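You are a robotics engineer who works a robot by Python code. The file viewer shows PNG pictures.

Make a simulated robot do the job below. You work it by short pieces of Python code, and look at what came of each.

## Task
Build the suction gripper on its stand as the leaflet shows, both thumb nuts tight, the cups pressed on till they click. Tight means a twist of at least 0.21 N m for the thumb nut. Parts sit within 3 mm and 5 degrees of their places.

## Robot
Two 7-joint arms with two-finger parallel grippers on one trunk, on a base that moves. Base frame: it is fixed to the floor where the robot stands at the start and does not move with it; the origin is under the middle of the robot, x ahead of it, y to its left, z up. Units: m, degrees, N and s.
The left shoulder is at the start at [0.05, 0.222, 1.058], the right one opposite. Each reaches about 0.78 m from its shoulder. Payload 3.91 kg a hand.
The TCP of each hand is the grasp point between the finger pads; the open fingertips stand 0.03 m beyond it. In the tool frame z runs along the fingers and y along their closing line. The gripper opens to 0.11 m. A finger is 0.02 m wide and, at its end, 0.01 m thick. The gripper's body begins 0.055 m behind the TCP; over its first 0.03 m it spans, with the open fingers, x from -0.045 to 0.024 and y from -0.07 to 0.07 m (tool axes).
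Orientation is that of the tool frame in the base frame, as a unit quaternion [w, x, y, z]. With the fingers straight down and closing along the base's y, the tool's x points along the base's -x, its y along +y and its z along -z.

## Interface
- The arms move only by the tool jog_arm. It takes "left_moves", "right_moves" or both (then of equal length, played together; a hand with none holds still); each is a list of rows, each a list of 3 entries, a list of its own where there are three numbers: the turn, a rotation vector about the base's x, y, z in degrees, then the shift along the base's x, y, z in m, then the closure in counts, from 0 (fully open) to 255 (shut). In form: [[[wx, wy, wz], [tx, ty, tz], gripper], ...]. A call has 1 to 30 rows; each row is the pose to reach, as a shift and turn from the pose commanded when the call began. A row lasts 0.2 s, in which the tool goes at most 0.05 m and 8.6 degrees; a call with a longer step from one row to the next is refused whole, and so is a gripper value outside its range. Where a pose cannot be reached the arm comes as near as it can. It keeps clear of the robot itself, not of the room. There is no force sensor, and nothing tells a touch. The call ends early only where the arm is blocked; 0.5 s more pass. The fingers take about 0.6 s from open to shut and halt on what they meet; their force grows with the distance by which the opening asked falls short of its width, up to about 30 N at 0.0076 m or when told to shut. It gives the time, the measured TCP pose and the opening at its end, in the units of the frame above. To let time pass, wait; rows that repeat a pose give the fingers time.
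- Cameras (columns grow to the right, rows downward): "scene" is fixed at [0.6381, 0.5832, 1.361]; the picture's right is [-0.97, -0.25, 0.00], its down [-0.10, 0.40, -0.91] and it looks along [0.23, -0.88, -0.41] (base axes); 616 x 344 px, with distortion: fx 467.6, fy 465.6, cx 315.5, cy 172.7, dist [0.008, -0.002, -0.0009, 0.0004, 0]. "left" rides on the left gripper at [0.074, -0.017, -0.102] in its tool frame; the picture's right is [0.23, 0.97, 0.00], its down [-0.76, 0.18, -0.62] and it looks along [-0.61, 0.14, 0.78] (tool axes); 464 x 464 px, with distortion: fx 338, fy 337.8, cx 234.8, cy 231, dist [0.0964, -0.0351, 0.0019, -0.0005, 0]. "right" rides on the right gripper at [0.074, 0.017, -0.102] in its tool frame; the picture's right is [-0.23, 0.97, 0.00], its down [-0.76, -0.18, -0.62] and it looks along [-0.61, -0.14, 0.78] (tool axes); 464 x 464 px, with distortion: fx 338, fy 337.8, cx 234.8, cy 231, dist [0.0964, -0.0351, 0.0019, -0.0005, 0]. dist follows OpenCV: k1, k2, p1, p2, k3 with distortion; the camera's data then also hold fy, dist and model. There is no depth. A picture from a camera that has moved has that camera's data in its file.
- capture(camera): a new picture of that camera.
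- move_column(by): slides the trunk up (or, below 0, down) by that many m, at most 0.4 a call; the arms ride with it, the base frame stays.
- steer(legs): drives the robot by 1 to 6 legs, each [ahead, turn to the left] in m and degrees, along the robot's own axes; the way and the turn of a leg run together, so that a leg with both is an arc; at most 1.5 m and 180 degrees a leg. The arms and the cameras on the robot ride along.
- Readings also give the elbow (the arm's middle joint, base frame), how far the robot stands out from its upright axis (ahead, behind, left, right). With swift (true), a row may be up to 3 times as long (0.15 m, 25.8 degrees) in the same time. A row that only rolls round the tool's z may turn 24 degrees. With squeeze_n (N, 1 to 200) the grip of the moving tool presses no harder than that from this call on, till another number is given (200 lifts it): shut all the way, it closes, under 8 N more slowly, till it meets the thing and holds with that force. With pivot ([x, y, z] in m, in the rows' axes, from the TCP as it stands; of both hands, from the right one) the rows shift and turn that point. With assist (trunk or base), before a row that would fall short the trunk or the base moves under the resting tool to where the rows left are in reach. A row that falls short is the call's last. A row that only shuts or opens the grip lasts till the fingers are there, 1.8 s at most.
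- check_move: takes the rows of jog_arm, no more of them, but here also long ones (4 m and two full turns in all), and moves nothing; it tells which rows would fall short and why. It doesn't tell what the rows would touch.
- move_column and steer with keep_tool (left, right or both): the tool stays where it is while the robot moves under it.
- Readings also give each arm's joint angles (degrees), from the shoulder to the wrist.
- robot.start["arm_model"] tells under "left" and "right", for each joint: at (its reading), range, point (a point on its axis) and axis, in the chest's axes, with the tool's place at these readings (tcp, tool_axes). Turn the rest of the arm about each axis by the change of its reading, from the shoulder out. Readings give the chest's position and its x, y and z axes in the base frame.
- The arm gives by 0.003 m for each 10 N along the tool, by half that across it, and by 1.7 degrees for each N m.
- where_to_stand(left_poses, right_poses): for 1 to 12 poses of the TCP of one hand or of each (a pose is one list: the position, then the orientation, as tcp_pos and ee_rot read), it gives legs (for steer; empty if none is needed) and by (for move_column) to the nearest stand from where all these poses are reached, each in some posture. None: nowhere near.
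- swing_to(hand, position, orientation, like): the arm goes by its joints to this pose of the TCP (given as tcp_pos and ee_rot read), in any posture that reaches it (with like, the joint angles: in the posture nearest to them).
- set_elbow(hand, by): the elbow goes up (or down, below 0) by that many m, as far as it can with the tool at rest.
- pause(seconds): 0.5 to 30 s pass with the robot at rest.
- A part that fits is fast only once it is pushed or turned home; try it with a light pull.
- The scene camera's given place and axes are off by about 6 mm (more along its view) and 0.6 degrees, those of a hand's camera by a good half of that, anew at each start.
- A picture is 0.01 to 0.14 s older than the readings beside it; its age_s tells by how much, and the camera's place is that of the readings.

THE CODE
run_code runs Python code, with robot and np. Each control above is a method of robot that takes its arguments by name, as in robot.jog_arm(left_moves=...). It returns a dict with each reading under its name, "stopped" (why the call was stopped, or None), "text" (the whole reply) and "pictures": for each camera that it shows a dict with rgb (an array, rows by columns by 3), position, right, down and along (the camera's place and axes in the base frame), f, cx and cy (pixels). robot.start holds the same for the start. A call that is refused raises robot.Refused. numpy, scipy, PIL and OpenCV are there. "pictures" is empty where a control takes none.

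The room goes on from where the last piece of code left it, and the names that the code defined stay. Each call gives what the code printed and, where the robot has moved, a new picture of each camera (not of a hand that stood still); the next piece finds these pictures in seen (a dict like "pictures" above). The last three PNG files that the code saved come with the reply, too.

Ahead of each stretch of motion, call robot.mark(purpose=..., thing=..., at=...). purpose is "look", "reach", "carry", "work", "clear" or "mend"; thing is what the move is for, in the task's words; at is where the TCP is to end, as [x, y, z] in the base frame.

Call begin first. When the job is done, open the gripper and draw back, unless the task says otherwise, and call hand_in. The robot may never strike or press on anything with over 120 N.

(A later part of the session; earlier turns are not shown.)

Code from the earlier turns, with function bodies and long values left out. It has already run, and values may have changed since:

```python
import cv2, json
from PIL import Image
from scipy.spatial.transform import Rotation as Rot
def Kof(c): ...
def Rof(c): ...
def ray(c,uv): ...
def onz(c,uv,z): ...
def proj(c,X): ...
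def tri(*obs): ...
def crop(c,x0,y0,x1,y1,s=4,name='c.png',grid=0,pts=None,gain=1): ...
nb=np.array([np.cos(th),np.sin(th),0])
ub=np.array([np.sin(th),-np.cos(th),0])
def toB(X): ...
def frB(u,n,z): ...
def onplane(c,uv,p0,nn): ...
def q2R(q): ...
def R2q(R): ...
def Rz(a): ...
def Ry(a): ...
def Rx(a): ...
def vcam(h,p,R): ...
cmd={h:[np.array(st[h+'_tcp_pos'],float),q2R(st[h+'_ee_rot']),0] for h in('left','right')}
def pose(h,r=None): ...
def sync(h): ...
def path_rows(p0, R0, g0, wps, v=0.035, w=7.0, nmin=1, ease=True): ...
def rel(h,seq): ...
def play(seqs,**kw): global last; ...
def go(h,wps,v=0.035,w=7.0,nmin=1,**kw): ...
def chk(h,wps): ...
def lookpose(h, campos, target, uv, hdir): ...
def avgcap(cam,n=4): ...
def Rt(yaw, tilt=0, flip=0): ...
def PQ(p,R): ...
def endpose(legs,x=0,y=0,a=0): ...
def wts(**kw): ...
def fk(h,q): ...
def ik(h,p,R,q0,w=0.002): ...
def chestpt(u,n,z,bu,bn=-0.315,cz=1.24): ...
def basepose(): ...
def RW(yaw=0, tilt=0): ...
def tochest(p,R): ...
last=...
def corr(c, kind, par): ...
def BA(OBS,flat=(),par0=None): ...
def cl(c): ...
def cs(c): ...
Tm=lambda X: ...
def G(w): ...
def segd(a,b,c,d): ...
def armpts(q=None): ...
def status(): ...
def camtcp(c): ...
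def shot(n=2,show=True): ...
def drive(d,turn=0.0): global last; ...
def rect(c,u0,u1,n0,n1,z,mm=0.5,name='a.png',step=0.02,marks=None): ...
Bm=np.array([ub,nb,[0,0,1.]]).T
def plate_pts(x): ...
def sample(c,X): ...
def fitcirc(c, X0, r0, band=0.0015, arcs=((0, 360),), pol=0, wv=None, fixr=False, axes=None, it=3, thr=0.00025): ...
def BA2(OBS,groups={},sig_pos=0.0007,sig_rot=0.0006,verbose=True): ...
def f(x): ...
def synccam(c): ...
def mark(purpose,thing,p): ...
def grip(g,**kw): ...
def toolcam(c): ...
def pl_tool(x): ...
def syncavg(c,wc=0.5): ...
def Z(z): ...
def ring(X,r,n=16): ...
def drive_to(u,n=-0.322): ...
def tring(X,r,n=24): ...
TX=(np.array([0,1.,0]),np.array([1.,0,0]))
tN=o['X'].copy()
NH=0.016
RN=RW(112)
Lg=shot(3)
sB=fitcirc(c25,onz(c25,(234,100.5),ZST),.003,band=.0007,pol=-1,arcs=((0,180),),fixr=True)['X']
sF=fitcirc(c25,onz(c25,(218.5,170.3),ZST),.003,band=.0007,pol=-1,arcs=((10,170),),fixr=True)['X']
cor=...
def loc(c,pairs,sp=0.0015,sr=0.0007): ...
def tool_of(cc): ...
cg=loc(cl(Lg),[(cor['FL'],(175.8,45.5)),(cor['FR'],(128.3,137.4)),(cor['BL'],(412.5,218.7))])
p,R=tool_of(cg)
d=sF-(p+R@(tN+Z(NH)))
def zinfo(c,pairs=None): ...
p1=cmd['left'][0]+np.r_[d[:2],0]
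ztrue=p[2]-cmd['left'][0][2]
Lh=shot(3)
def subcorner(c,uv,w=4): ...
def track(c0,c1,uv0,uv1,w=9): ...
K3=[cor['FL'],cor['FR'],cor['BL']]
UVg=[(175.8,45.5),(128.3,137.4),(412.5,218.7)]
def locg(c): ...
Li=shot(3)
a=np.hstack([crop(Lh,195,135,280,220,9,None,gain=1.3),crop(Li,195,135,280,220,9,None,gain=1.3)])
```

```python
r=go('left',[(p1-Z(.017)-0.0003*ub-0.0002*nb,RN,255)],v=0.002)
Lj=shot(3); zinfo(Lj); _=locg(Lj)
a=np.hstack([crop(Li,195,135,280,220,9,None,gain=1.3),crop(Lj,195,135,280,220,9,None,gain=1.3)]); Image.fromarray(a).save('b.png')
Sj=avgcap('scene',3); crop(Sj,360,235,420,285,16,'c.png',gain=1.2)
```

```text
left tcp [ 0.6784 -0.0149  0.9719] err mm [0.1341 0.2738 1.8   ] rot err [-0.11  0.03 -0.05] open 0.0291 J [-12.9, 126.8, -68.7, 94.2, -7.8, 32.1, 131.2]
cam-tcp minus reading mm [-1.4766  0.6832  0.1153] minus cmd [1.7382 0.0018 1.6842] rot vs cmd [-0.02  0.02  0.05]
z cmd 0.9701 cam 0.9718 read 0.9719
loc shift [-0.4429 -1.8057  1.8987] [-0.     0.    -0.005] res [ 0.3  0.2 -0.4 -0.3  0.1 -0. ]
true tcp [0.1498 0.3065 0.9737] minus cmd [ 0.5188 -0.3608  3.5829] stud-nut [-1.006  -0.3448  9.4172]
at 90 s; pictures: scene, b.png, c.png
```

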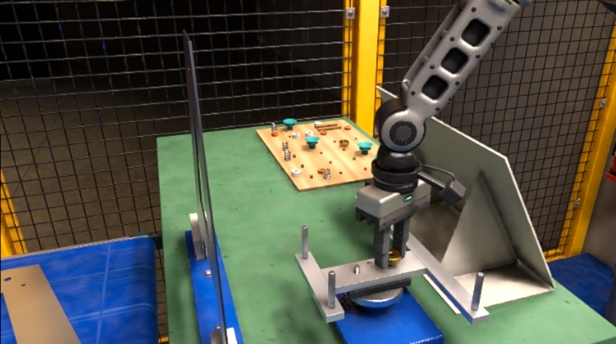

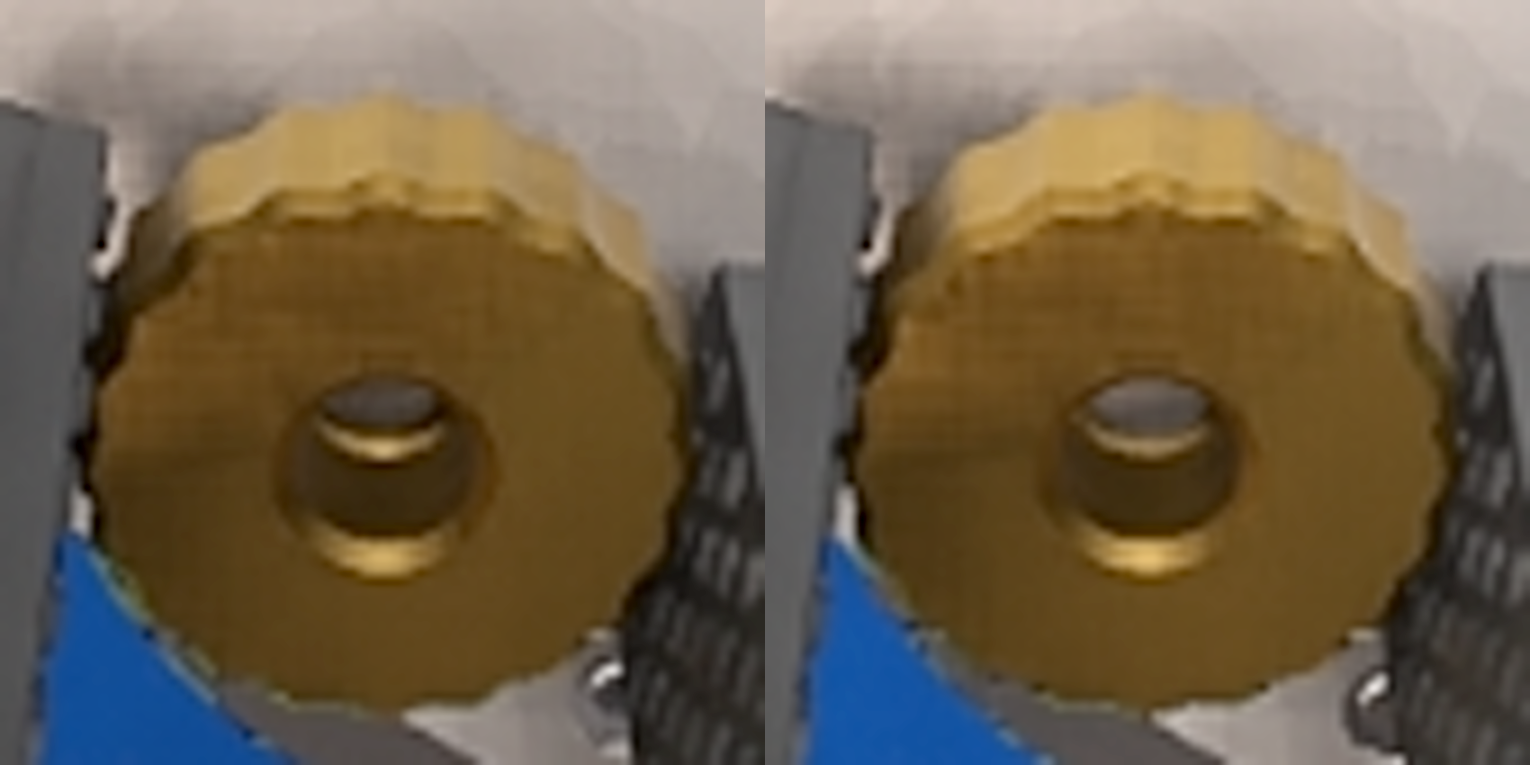

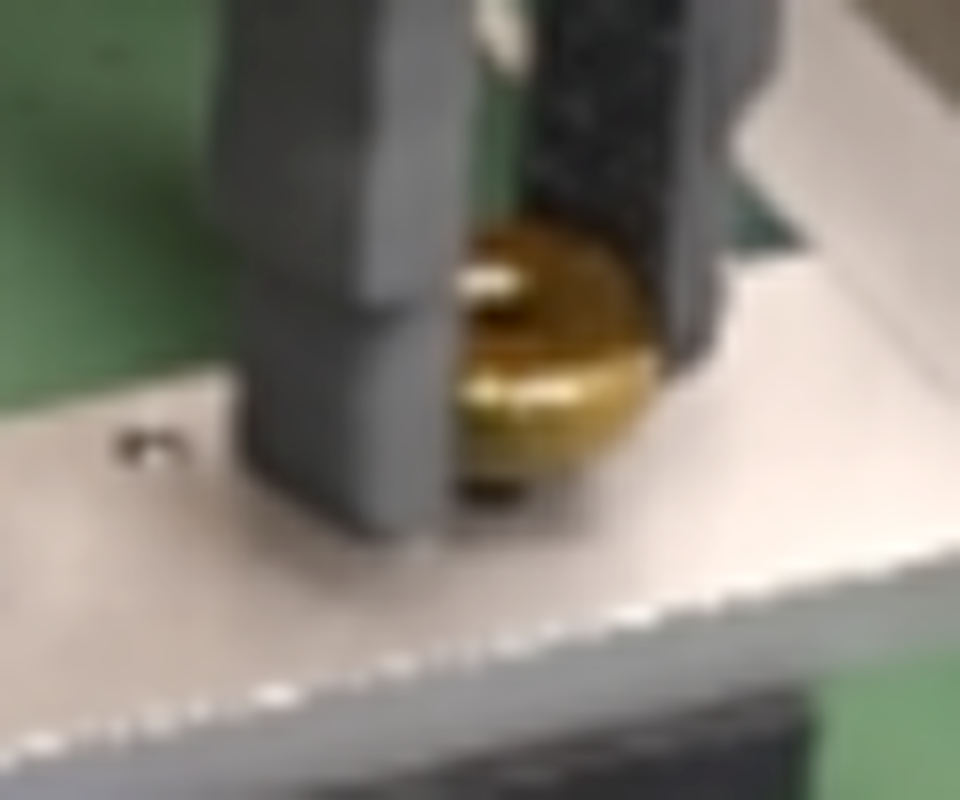

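```python
def roll(a,step=20,g=None,dz=0.0,**kw):
    # a>0: clockwise seen from above (about the tool's z)
    p0,R0_,g0=cmd['left']; g=g0 if g is None else g
    n=int(np.ceil(abs(a)/step)); s=np.arange(1,n+1)/n
    if n>=5:
        wt=np.ones(n+1); wt[0]=wt[-1]=.5; s=np.cumsum(wt)/wt.sum()
    return play({'left':[(p0+Z(dz*x),R0_@Rz(a*x),g) for x in s]},**kw)
r=roll(300)
Lk=shot(3); zinfo(Lk); status(); print([l for l in r['text'].split('\n') if 'allow' in l])
crop(Lk,60,0,420,300,4,'a.png',grid=20,pts=proj(cl(Lk),list(cor.values())+[sB]))
Sk=avgcap('scene',3); crop(Sk,290,195,500,330,6,'c.png',gain=1.2,pts=[(304.3,227),(480.3,273.5),(331.3,272.7)])
```

```text
left tcp [ 0.679  -0.015   0.9714] err mm [0.7341 0.1738 1.3   ] rot err [-0.09 -0.14  0.38] open 0.0291 J [46.6, 119.5, -88.1, 94.3, -68.4, 53.2, -129.6]
cam-tcp minus reading mm [-0.8614  1.7174 -0.6452] minus cmd [0.7535 2.093  1.9511] rot vs cmd [ 0.17 -0.2   0.49]
z cmd 0.9701 cam 0.9721 read 0.9714
base [ 0.0023 -0.325   1.2383] -0.1 tcp [0.1496 0.3075 0.9714] elbow [-0.0402  0.1661  1.3277] leaflet dist: upper 0.233 fore 0.138 hand 0.140
["left joints allow a turn about the tool's z of: [40.0, -360.0]"]
at 93 s; pictures: scene, left, a.png, c.png
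```

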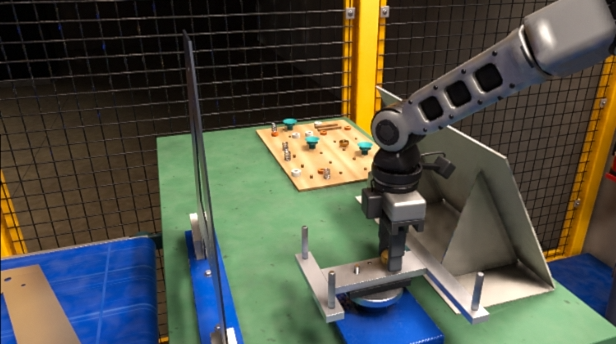

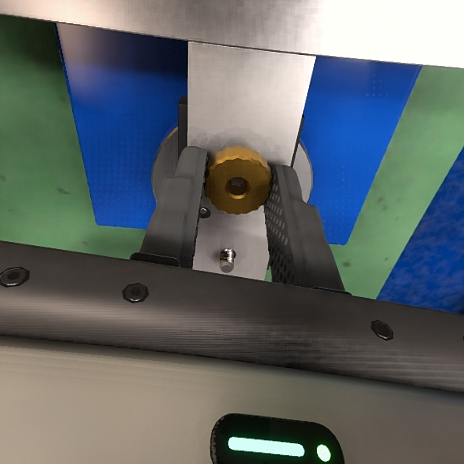

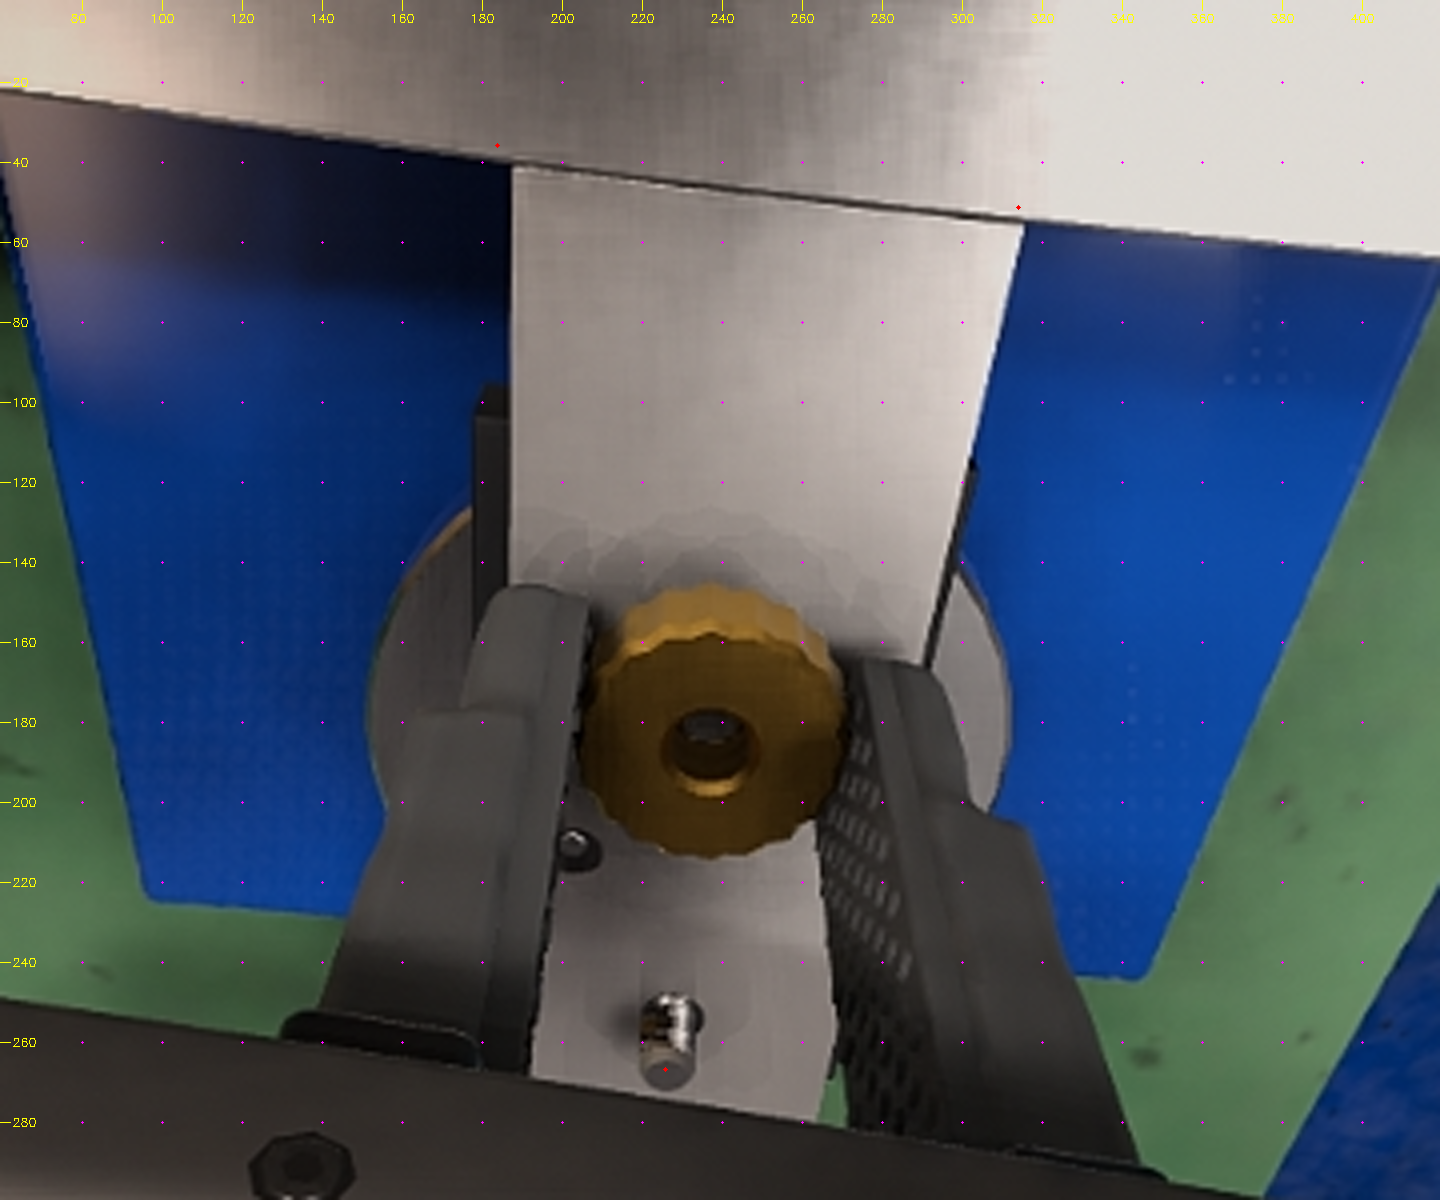

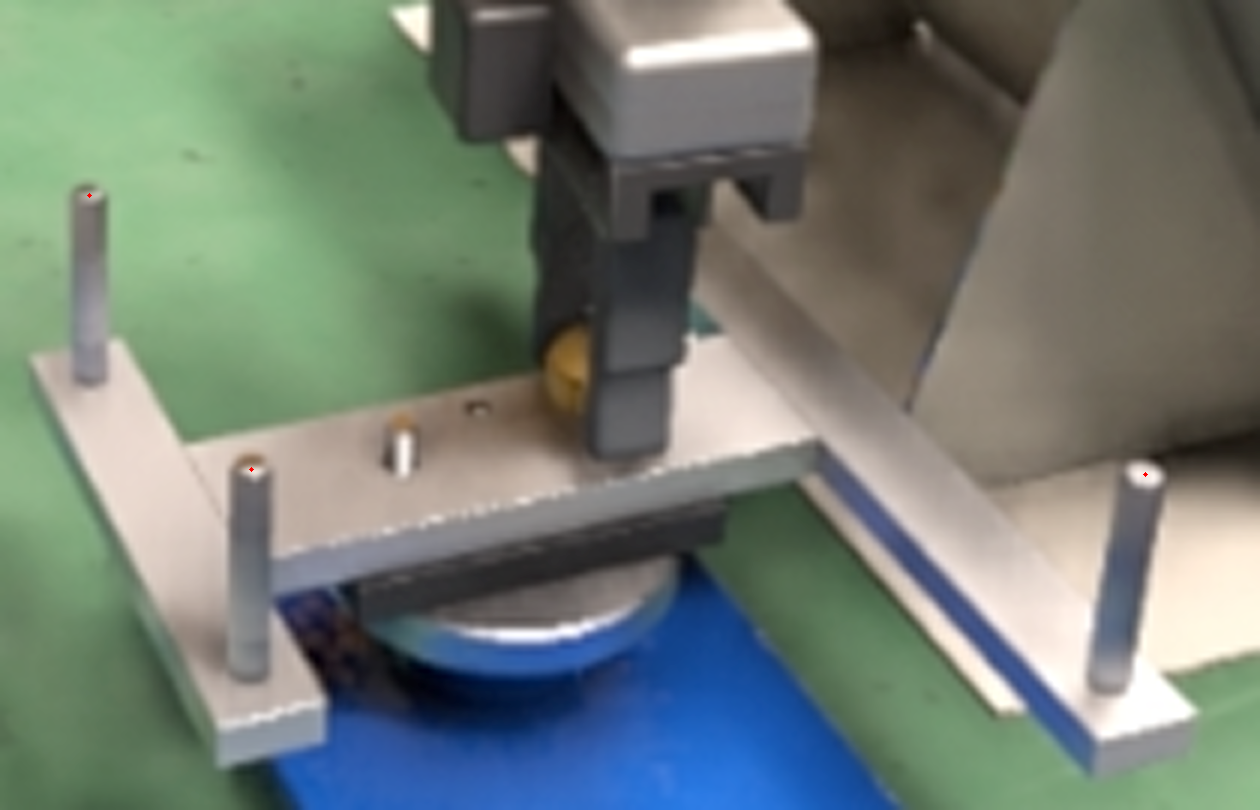

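```python
r=grip(G(.038))
Ll=shot(2); zinfo(Ll)
r=roll(-300,step=23)
Lm=shot(2); zinfo(Lm); cm=locg(Lm)
def nutz(cm,X):
    # height of the nut's top from its bore, the nut being on the stud's axis
    o=fitcirc(cm,X,.0054,band=.0015,pol=0); oo,dd=ray(cm,o['uv']); t=((X-oo)[:2]@dd[:2])/(dd[:2]@dd[:2]); return oo+t*dd,o
Xq,o=nutz(cm,sF+Z(.005)); print('nut top',toB(Xq),o['r']*2e3,o['inl'])
a=np.hstack([crop(Lj,195,130,280,220,7,None,gain=1.3),crop(Ll,195,130,280,220,7,None,gain=1.3),crop(Lm,195,130,280,220,7,None,gain=1.3,pts=o['pts'])]); Image.fromarray(a).save('b.png')
```

```text
left tcp [ 0.6784 -0.0162  0.9684] err mm [ 0.1341 -1.0262 -1.7   ] rot err [ 0.03 -0.11 -0.21] open 0.038 J [46.5, 119.4, -88.2, 94.5, -68.6, 52.9, -129.8]
cam-tcp minus reading mm [ 0.0011 -0.0122 -1.3734] minus cmd [ 0.1354 -1.0389 -0.3267] rot vs cmd [ 0.05 -0.12 -0.01]
z cmd 0.9701 cam 0.9698 read 0.9684
left tcp [ 0.6779 -0.0166  0.9692] err mm [-0.3659 -1.4262 -0.9   ] rot err [0.   0.   0.31] open 0.038 J [-13.2, 126.4, -68.5, 94.2, -8.0, 31.5, 131.7]
cam-tcp minus reading mm [ 0.3506  1.511  -0.9054] minus cmd [0.1933 0.0208 0.005 ] rot vs cmd [-0.01  0.    0.3 ]
z cmd 0.9701 cam 0.9701 read 0.9692
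loc shift [-0.4031 -0.2038  1.1023] [-0.0023  0.0018  0.0009] res [ 0.3  0.2 -0.5 -0.1  0.1 -0.2]
true tcp [0.149  0.3068 0.9712] minus cmd [-0.3128 -0.0353  1.1062] stud-nut [-0.1784 -0.6763 11.894 ]
nut top [0.1482 0.3062 0.954 ] 8.778419519338494 0.7222222222222222
at 97 s; pictures: scene, left, b.png
```

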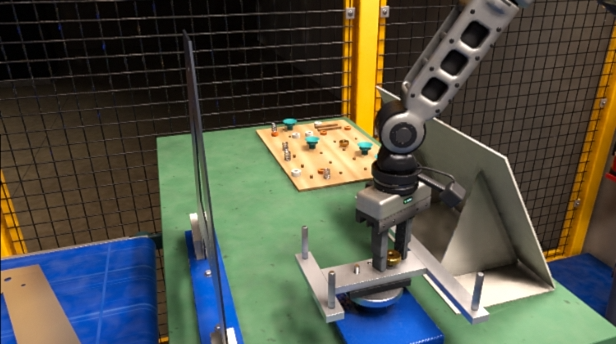

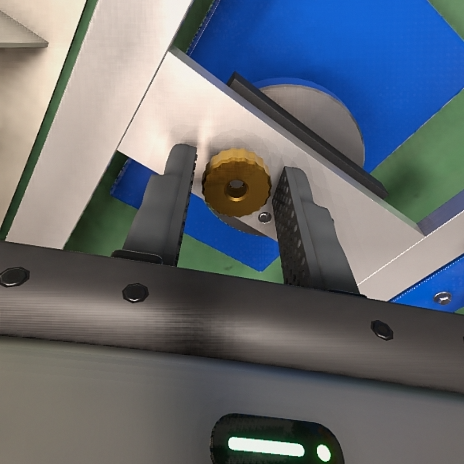

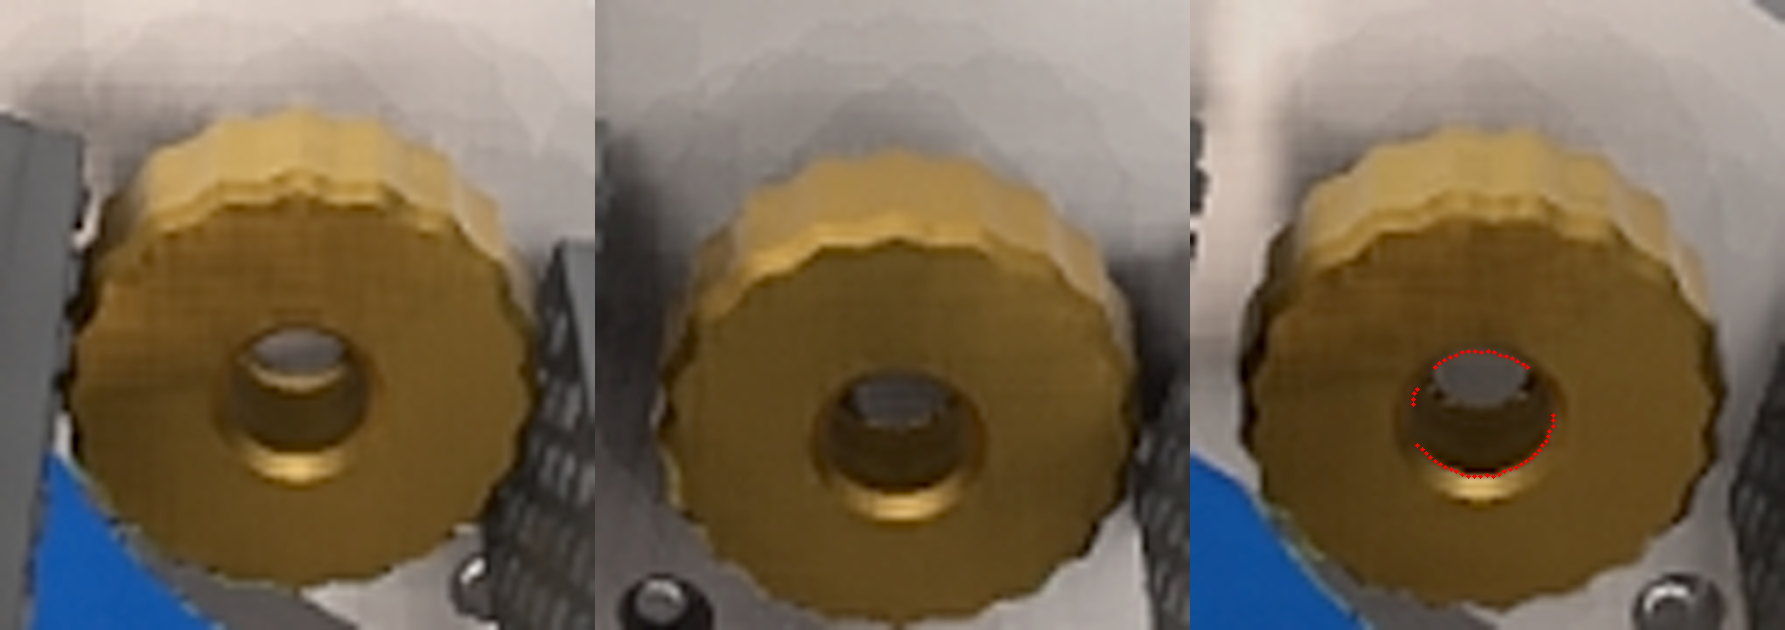

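```python
pN=cmd['left'][0]+0.0003*(-nb)+Z(.0003)
r=play({'left':[(pN,cmd['left'][1],G(.038)),(pN,cmd['left'][1],255)]})
Ln=shot(2)
r=roll(320,dz=-0.001)
Lo=shot(3); zinfo(Lo); status()
a=np.hstack([crop(Ln,195,130,280,220,9,None,gain=1.3),crop(Lo,195,130,280,220,9,None,gain=1.3)]); Image.fromarray(a).save('b.png')
Sk=avgcap('scene',3); crop(Sk,290,195,500,330,6,'c.png',gain=1.2,pts=[(304.3,227),(480.3,273.5),(331.3,272.7)])
```

```text
left tcp [ 0.6783 -0.0161  0.9691] err mm [ 0.2843 -0.7606 -1.3   ] rot err [-0.11  0.03  0.06] open 0.0291 J [-13.2, 126.5, -68.6, 94.4, -8.0, 31.4, 131.7]
cam-tcp minus reading mm [0.8447 0.9951 0.0119] minus cmd [ 0.1501  0.5377 -1.3109] rot vs cmd [ 0.06 -0.18  0.07]
left tcp [ 0.6781 -0.0163  0.9691] err mm [ 0.0843 -0.9606 -0.3   ] rot err [ 0.12 -0.11  0.  ] open 0.0291 J [49.9, 119.2, -89.8, 94.4, -70.6, 54.3, -149.1]
cam-tcp minus reading mm [-0.343   1.9043  1.1268] minus cmd [ 0.2488  0.9684 -1.4249] rot vs cmd [ 0.05 -0.04 -0.14]
z cmd 0.9694 cam 0.9680 read 0.9691
base [-0.0001 -0.3249  1.2381] -0.09 tcp [0.1502 0.3061 0.9691] elbow [-0.047   0.1669  1.3203] leaflet dist: upper 0.231 fore 0.135 hand 0.139
at 102 s; pictures: scene, left, b.png, c.png
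```

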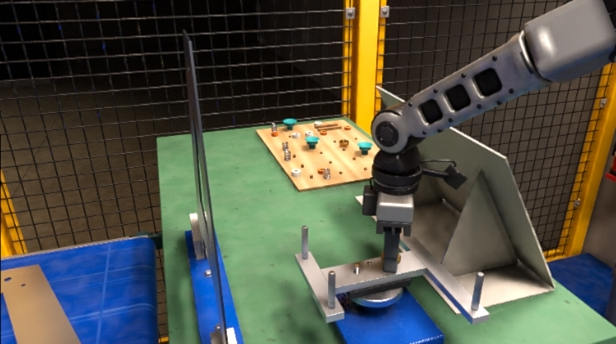

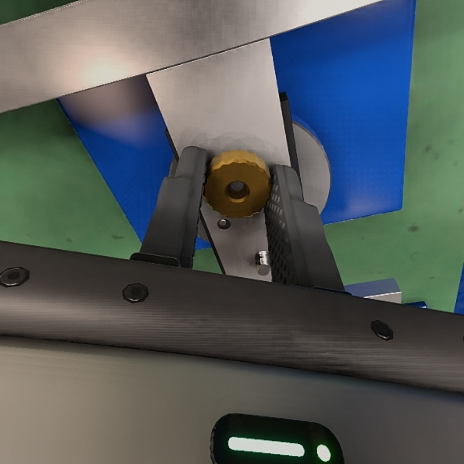

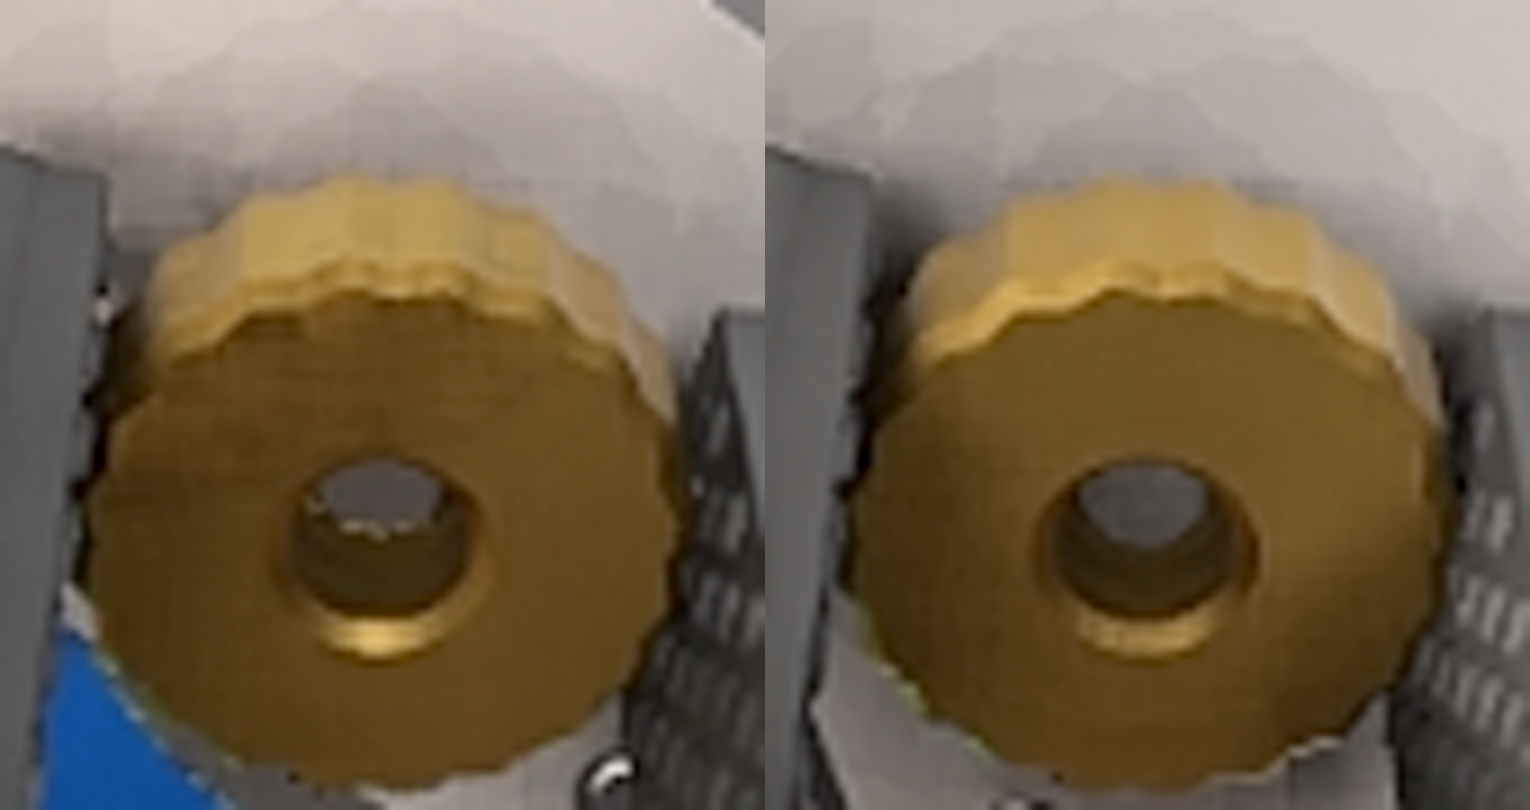

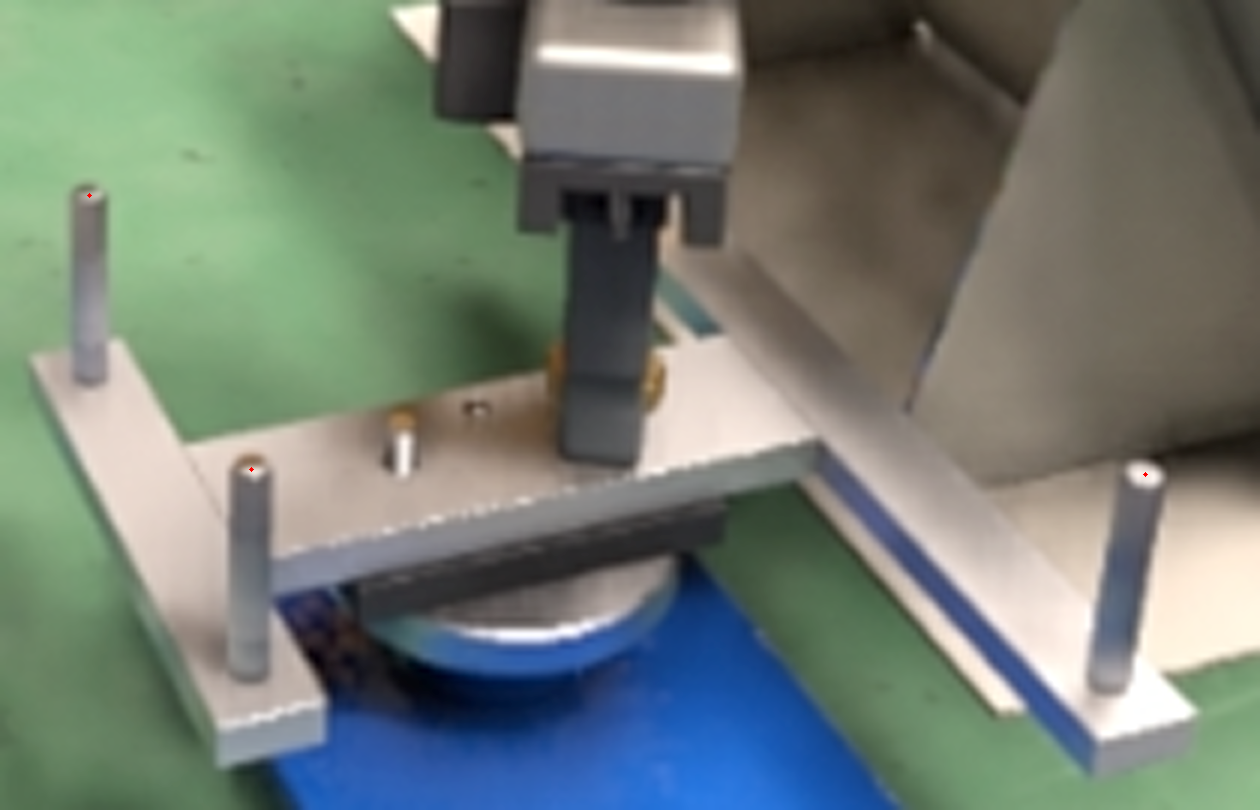

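```python
def nutring(c,X=None,r=.0143):
    # brightness round the nut's rim in the tool frame
    tc=toolcam(c); an=np.radians(np.arange(0,360,1.)); X=np.array([0,0,.018]) if X is None else X
    return sample(tc,X+r*np.c_[np.cos(an),np.sin(an),0*an])[0].mean(1)
def lag(c):
    p,R=camtcp(c); p2,R2=pose('left'); Rc=cmd['left'][1]
    return [round(float(Rot.from_matrix(M@Rc.T).as_rotvec(degrees=True)[2]),2) for M in (R,R2)]
def nutdiff(c0,c1):
    # how much the nut's outline has changed in the picture
    def e(c):
        g=c['rgb'][140:222,200:275].astype(float); y=((g[...,0]-g[...,2])/(g.sum(2)+30)); return cv2.GaussianBlur(y,(0,0),0.8)
    return round(float(np.abs((e(c0)>0.17).astype(float)-(e(c1)>0.17)).sum()),0)
r=grip(G(.038))
r=roll(-320,step=23)
r=grip(255)
Lp=shot(2); ims=[Lp]; tot=0
for a in (100,50,40,40,40,40):
    r=roll(a); tot+=a; c=shot(2,False); ims.append(c); lg=lag(c); print('turned',tot,'lag',lg,'diff',nutdiff(Lp,c))
    if np.mean(lg)>0.6 or r['stopped'] or nutdiff(Lp,c)>130: break
a=np.hstack([crop(c,195,135,280,225,min(8,22//len(ims)),None,gain=1.3) for c in ims]); Image.fromarray(a).save('b.png')
Sk=avgcap('scene',3); crop(Sk,290,195,500,330,6,'c.png',gain=1.2,pts=[(304.3,227),(480.3,273.5),(331.3,272.7)])
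```

```text
left tcp [ 0.6781 -0.0166  0.9693] err mm [ 0.0843 -1.2606 -0.1   ] rot err [0. 0. 0.] open 0.038 J [49.8, 119.1, -89.8, 94.3, -70.5, 54.3, -149.0]
left tcp [ 0.6783 -0.0168  0.9693] err mm [ 0.2843 -1.4606 -0.1   ] rot err [0.18 0.18 0.31] open 0.038 J [-11.8, 126.0, -68.7, 94.2, -10.8, 31.7, 134.0]
left tcp [ 0.6774 -0.0158  0.9698] err mm [-0.6157 -0.4606  0.4   ] rot err [ 0.03  0.11 -0.05] open 0.0286 J [-11.7, 126.0, -68.7, 94.2, -11.0, 31.7, 133.7]
cam-tcp minus reading mm [0.0102 0.9359 1.8163] minus cmd [-0.0931  0.3213 -1.414 ] rot vs cmd [ 0.19  0.02 -0.12]
left tcp [ 0.6748 -0.0163  0.9675] err mm [-3.2157 -0.9606 -1.9   ] rot err [ 0.15 -0.06 -0.32] open 0.0286 J [12.6, 121.9, -75.4, 94.9, -43.4, 38.0, 56.8]
turned 100 lag [-0.37, -0.32] diff 2159.0
at 108 s; pictures: scene, left, b.png, c.png
```

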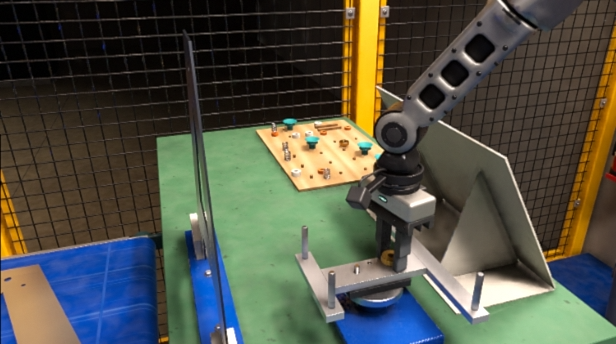

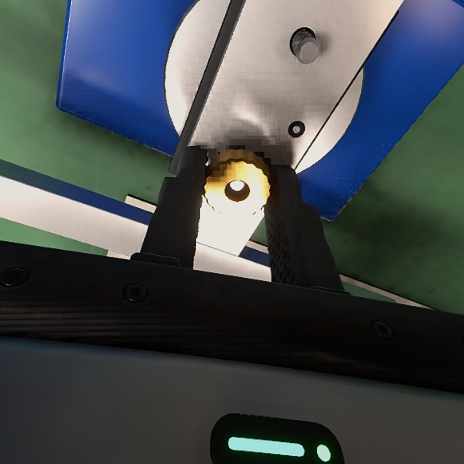

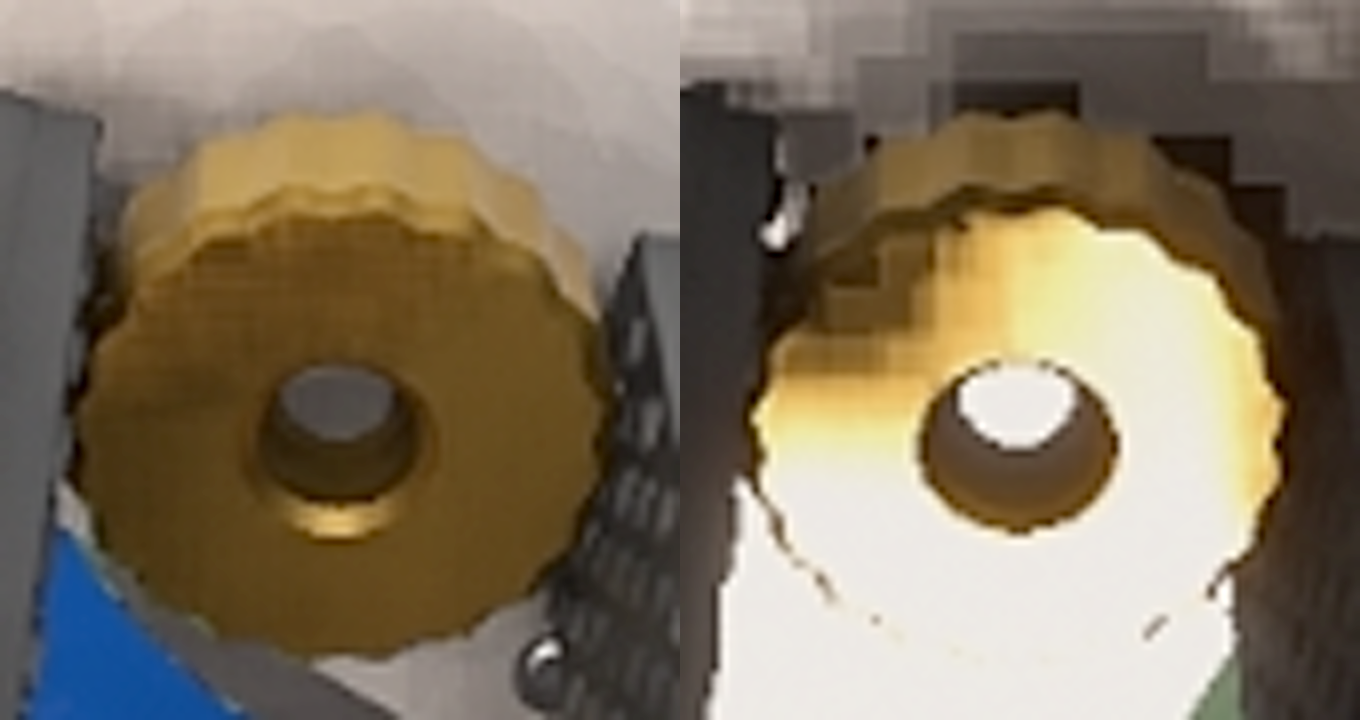

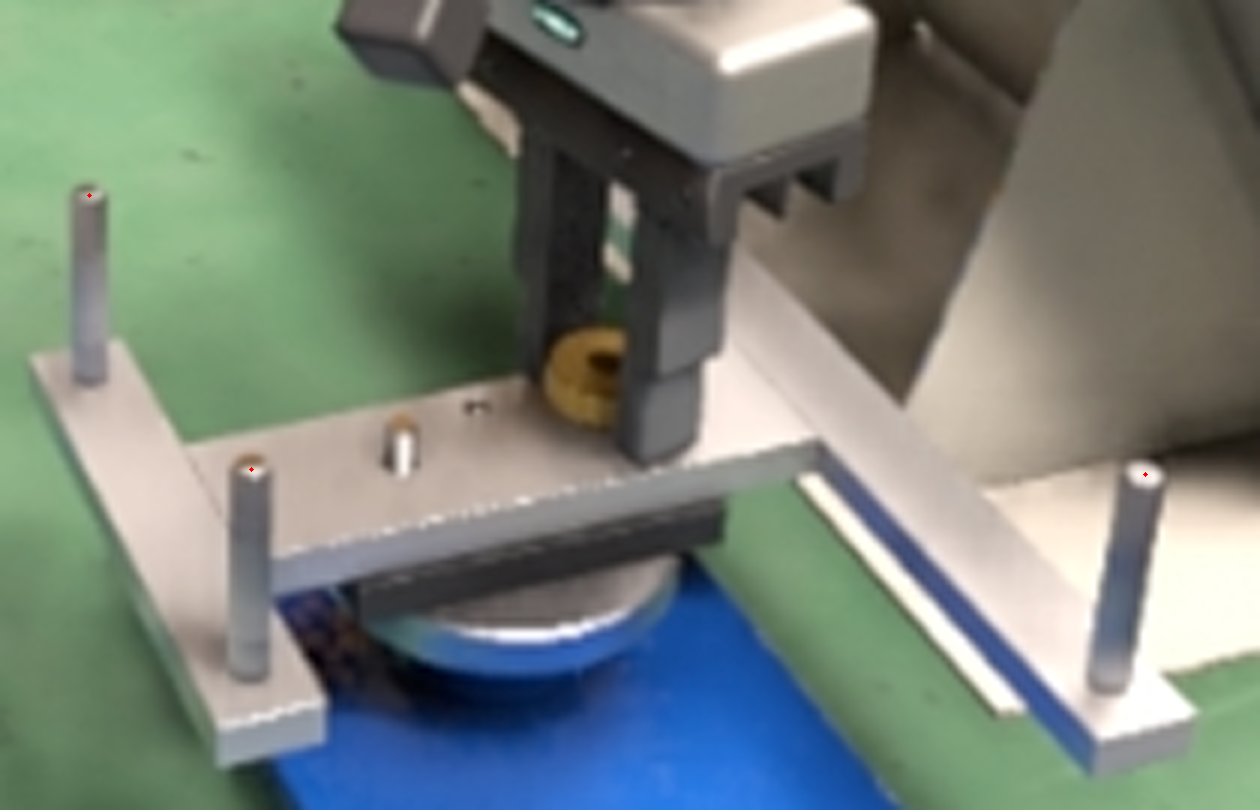

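```python
ims=[ims[-1]]; op0=r['left_opening']
for a in (45,45,45,45,40):
    r=roll(a,step=23); tot+=a; c=shot(2,False); ims.append(c); lg=lag(c); print('turned',tot,'lag',lg)
    if np.mean(lg)>0.6 or r['stopped'] or abs(r['left_opening']-op0)>0.00025: break
a=np.hstack([crop(c,195,135,280,225,min(8,22//len(ims)),None,gain=1.3) for c in ims]); Image.fromarray(a).save('b.png')
Sk=avgcap('scene',3); crop(Sk,290,195,500,330,6,'c.png',gain=1.2,pts=[(304.3,227),(480.3,273.5),(331.3,272.7)])
```

```text
left tcp [ 0.677  -0.0155  0.9679] err mm [-1.0157 -0.1606 -1.5   ] rot err [ 0.23  0.   -0.27] open 0.0286 J [22.4, 120.8, -79.0, 94.9, -52.3, 42.0, 17.2]
turned 145 lag [-0.19, -0.27]
left tcp [ 0.6764 -0.015   0.9674] err mm [-1.6157  0.3394 -2.    ] rot err [ 0.26  0.02 -0.17] open 0.0285 J [32.3, 119.8, -82.7, 94.6, -60.0, 46.4, -23.5]
turned 190 lag [-0.2, -0.17]
left tcp [ 0.6768 -0.0153  0.9673] err mm [-1.2157  0.0394 -2.1   ] rot err [ 0.24  0.08 -0.42] open 0.0284 J [39.1, 119.4, -85.3, 94.6, -64.5, 49.5, -66.7]
turned 235 lag [-0.46, -0.42]
left tcp [ 0.6769 -0.0152  0.9672] err mm [-1.1157  0.1394 -2.2   ] rot err [-0.04  0.11 -0.11] open 0.0283 J [46.7, 119.2, -88.5, 94.3, -68.6, 53.0, -110.0]
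turned 280 lag [-0.11, -0.11]
at 111 s; pictures: scene, left, b.png, c.png
```

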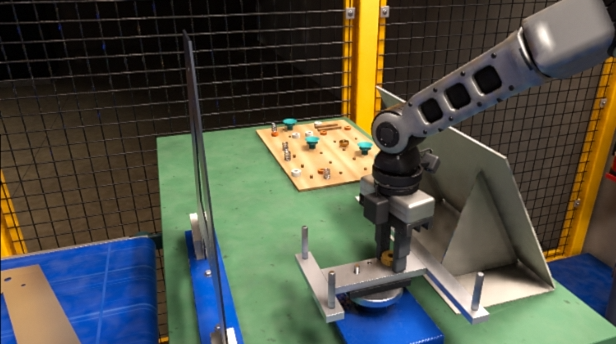

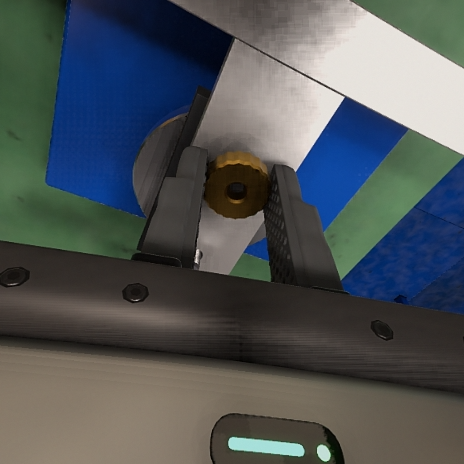

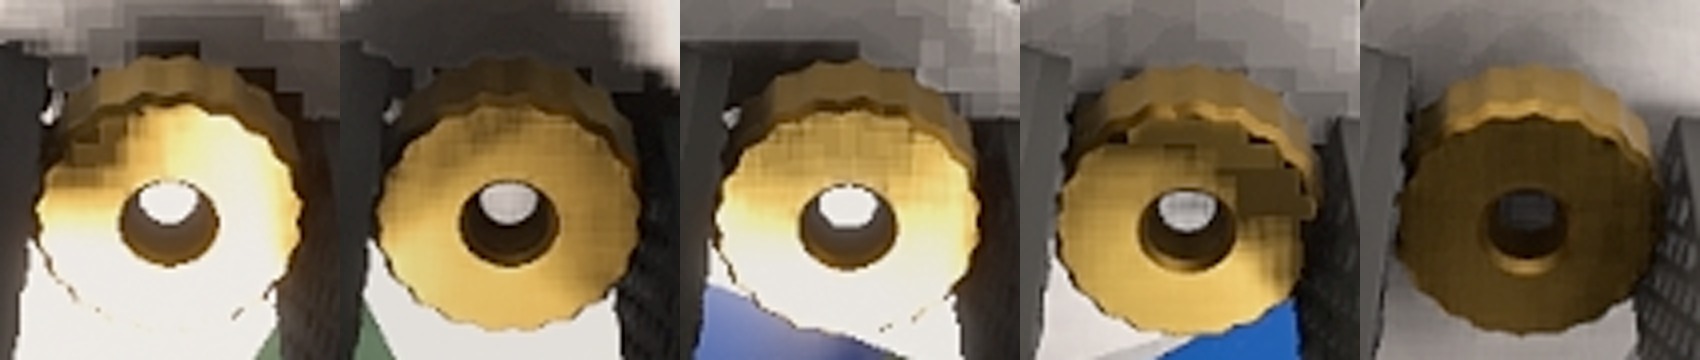

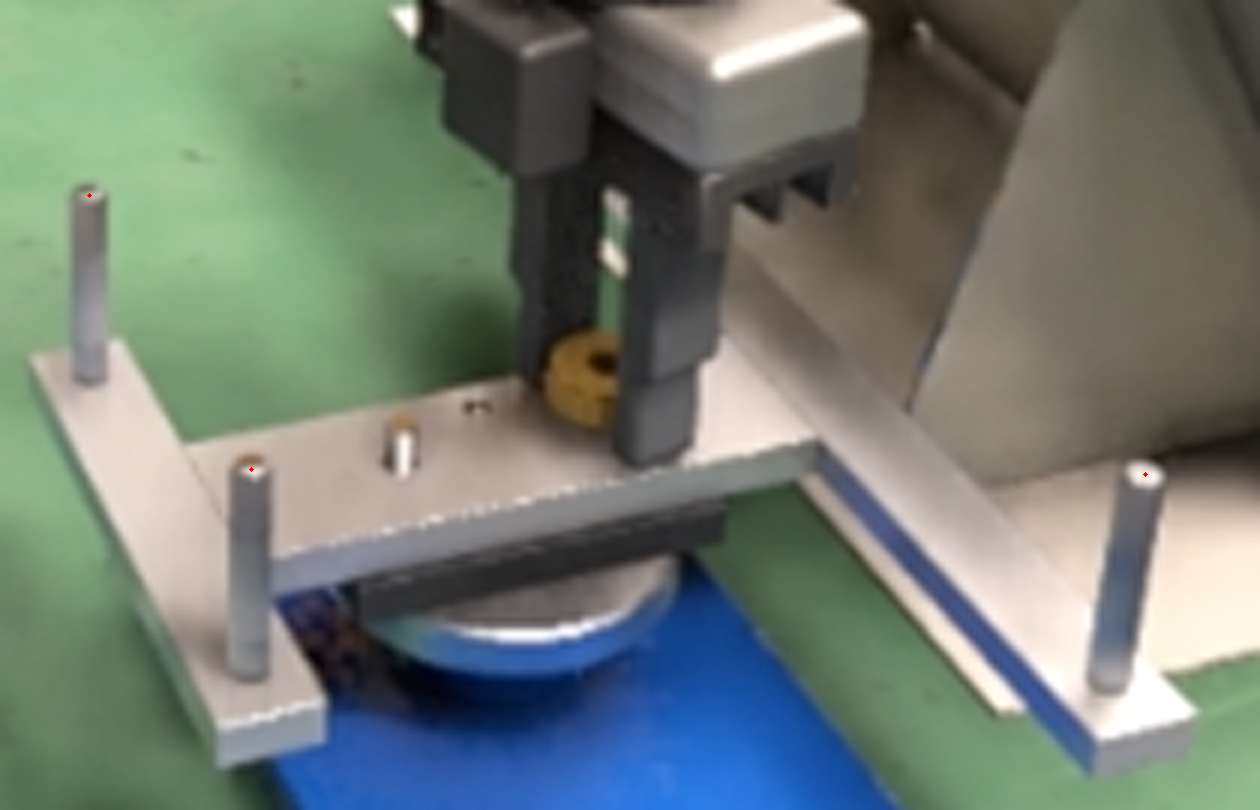

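```python
def ribs(c,z=0.0175,show=None):
    tc=toolcam(c)
    o=fitcirc(tc,onz(tc,(237.5,189.5),z),.0053,band=.0018,pol=0,axes=TX,fixr=True,thr=.0004); X=o['X']
    an=np.radians(np.arange(-50,230,1.)); D=np.c_[np.sin(an),np.cos(an),0*an]
    an=np.radians(np.arange(0,360,1.)); D=np.c_[np.sin(an),np.cos(an),0*an]
    t=np.arange(.011,.0175,.00005); v,_=sample(tc,X+D[:,None]*t[None,:,None])
    return X,v
rows=[]
for c in [Lp]+ims:
    X,v=ribs(c); print(X*1e3); rows.append(cv2.resize(v.transpose(1,0,2).clip(0,255).astype(np.uint8),None,fx=4,fy=1.2))
a=np.vstack(rows); a=(255*(a/255.)**(1/1.4)).astype(np.uint8)
for x in range(0,360,18): a[:,x*4]=(255,0,0)
Image.fromarray(a).save('a.png')
```

```text
[-0.2638  0.6064 17.5   ]
[-0.1129  0.3394 17.5   ]
[-0.2712  0.3689 17.5   ]
[-0.7027  0.3598 17.5   ]
[-1.1719  0.3434 17.5   ]
[ 0.5106 -0.3712 17.5   ]
at 111 s; pictures: a.png
```

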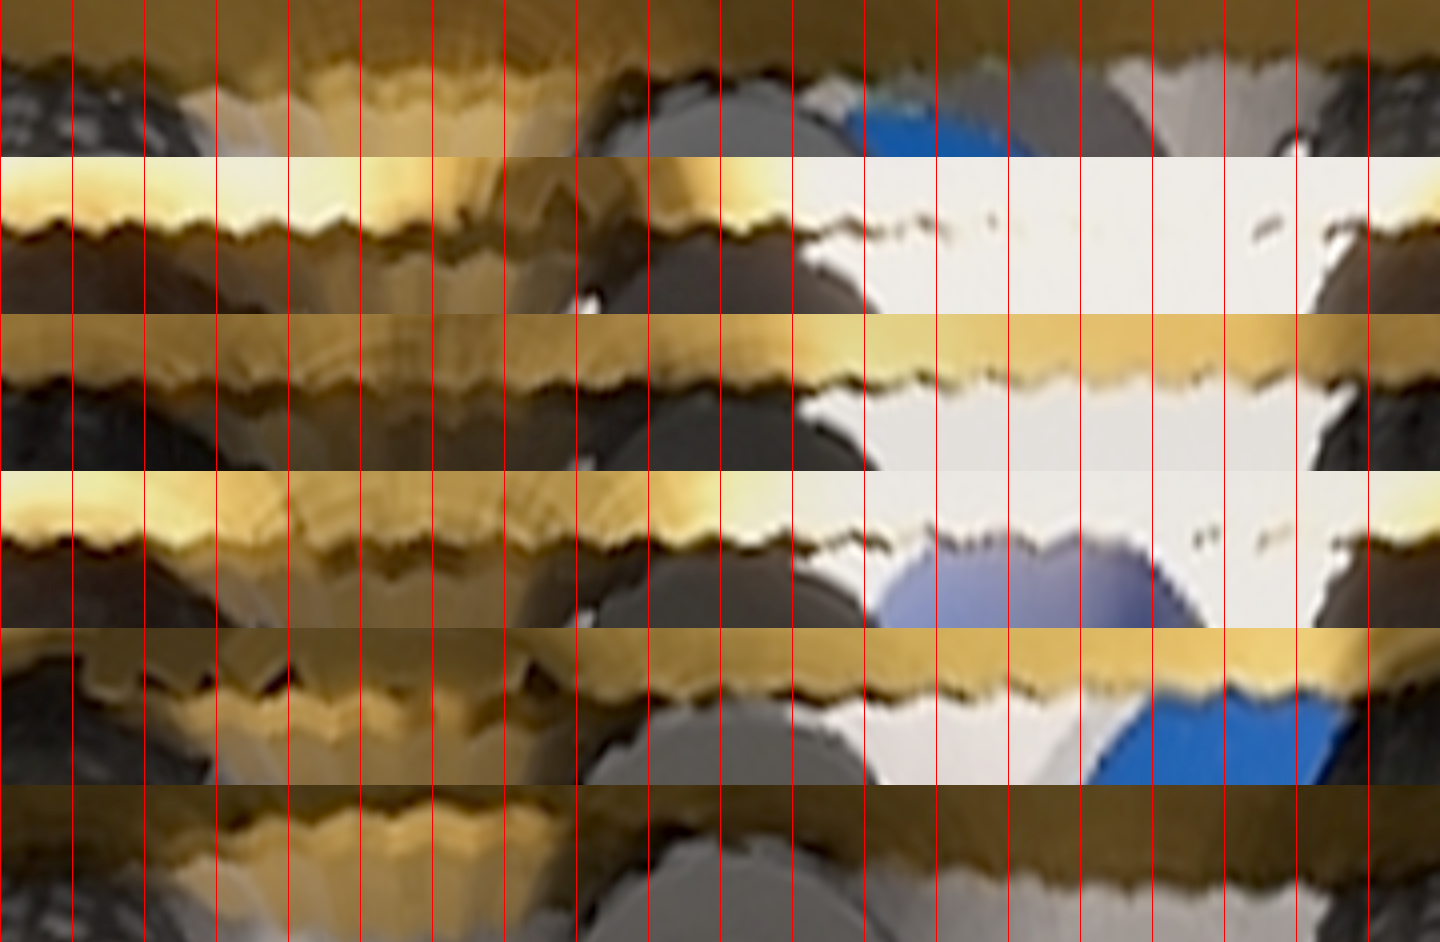

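```python
def unroll(cs_,name='a.png'):
    rows=[]
    for c in cs_:
        tc=toolcam(c)
        an=np.radians(np.arange(0,360,1.)); D=np.c_[np.sin(an),np.cos(an),0*an]; t=np.arange(.010,.0185,.00005)
        v,_=sample(tc,np.array([-0.0005,0.0003,.0175])+D[:,None]*t[None,:,None])
        rows.append(cv2.resize(v.transpose(1,0,2).clip(0,255).astype(np.uint8),None,fx=4,fy=1.0))
    a=np.vstack(rows); a=(255*(a/255.)**(1/1.5)).astype(np.uint8)
    for x in range(0,360,18): a[:,x*4]=(255,0,0)
    Image.fromarray(a).save(name)
print([l for l in last['text'].split('\n') if 'allow' in l])
r=roll(45,step=23,dz=-0.0005); tot+=45; c=shot(2,False); ims.append(c); print(tot,lag(c))
unroll(ims[-3:])
a=np.hstack([crop(c,195,135,280,225,7,None,gain=1.5) for c in ims[-3:]]); Image.fromarray(a).save('b.png')
```

```text
["left joints allow a turn about the tool's z of: [60.0, -360.0]"]
left tcp [ 0.6769 -0.0148  0.9677] err mm [-1.1157  0.5394 -1.2   ] rot err [-0.12  0.23 -0.04] open 0.0283 J [50.9, 119.1, -90.2, 94.3, -70.9, 55.0, -153.9]
325 [0.02, -0.04]
at 112 s; pictures: scene, left, a.png, b.png
```

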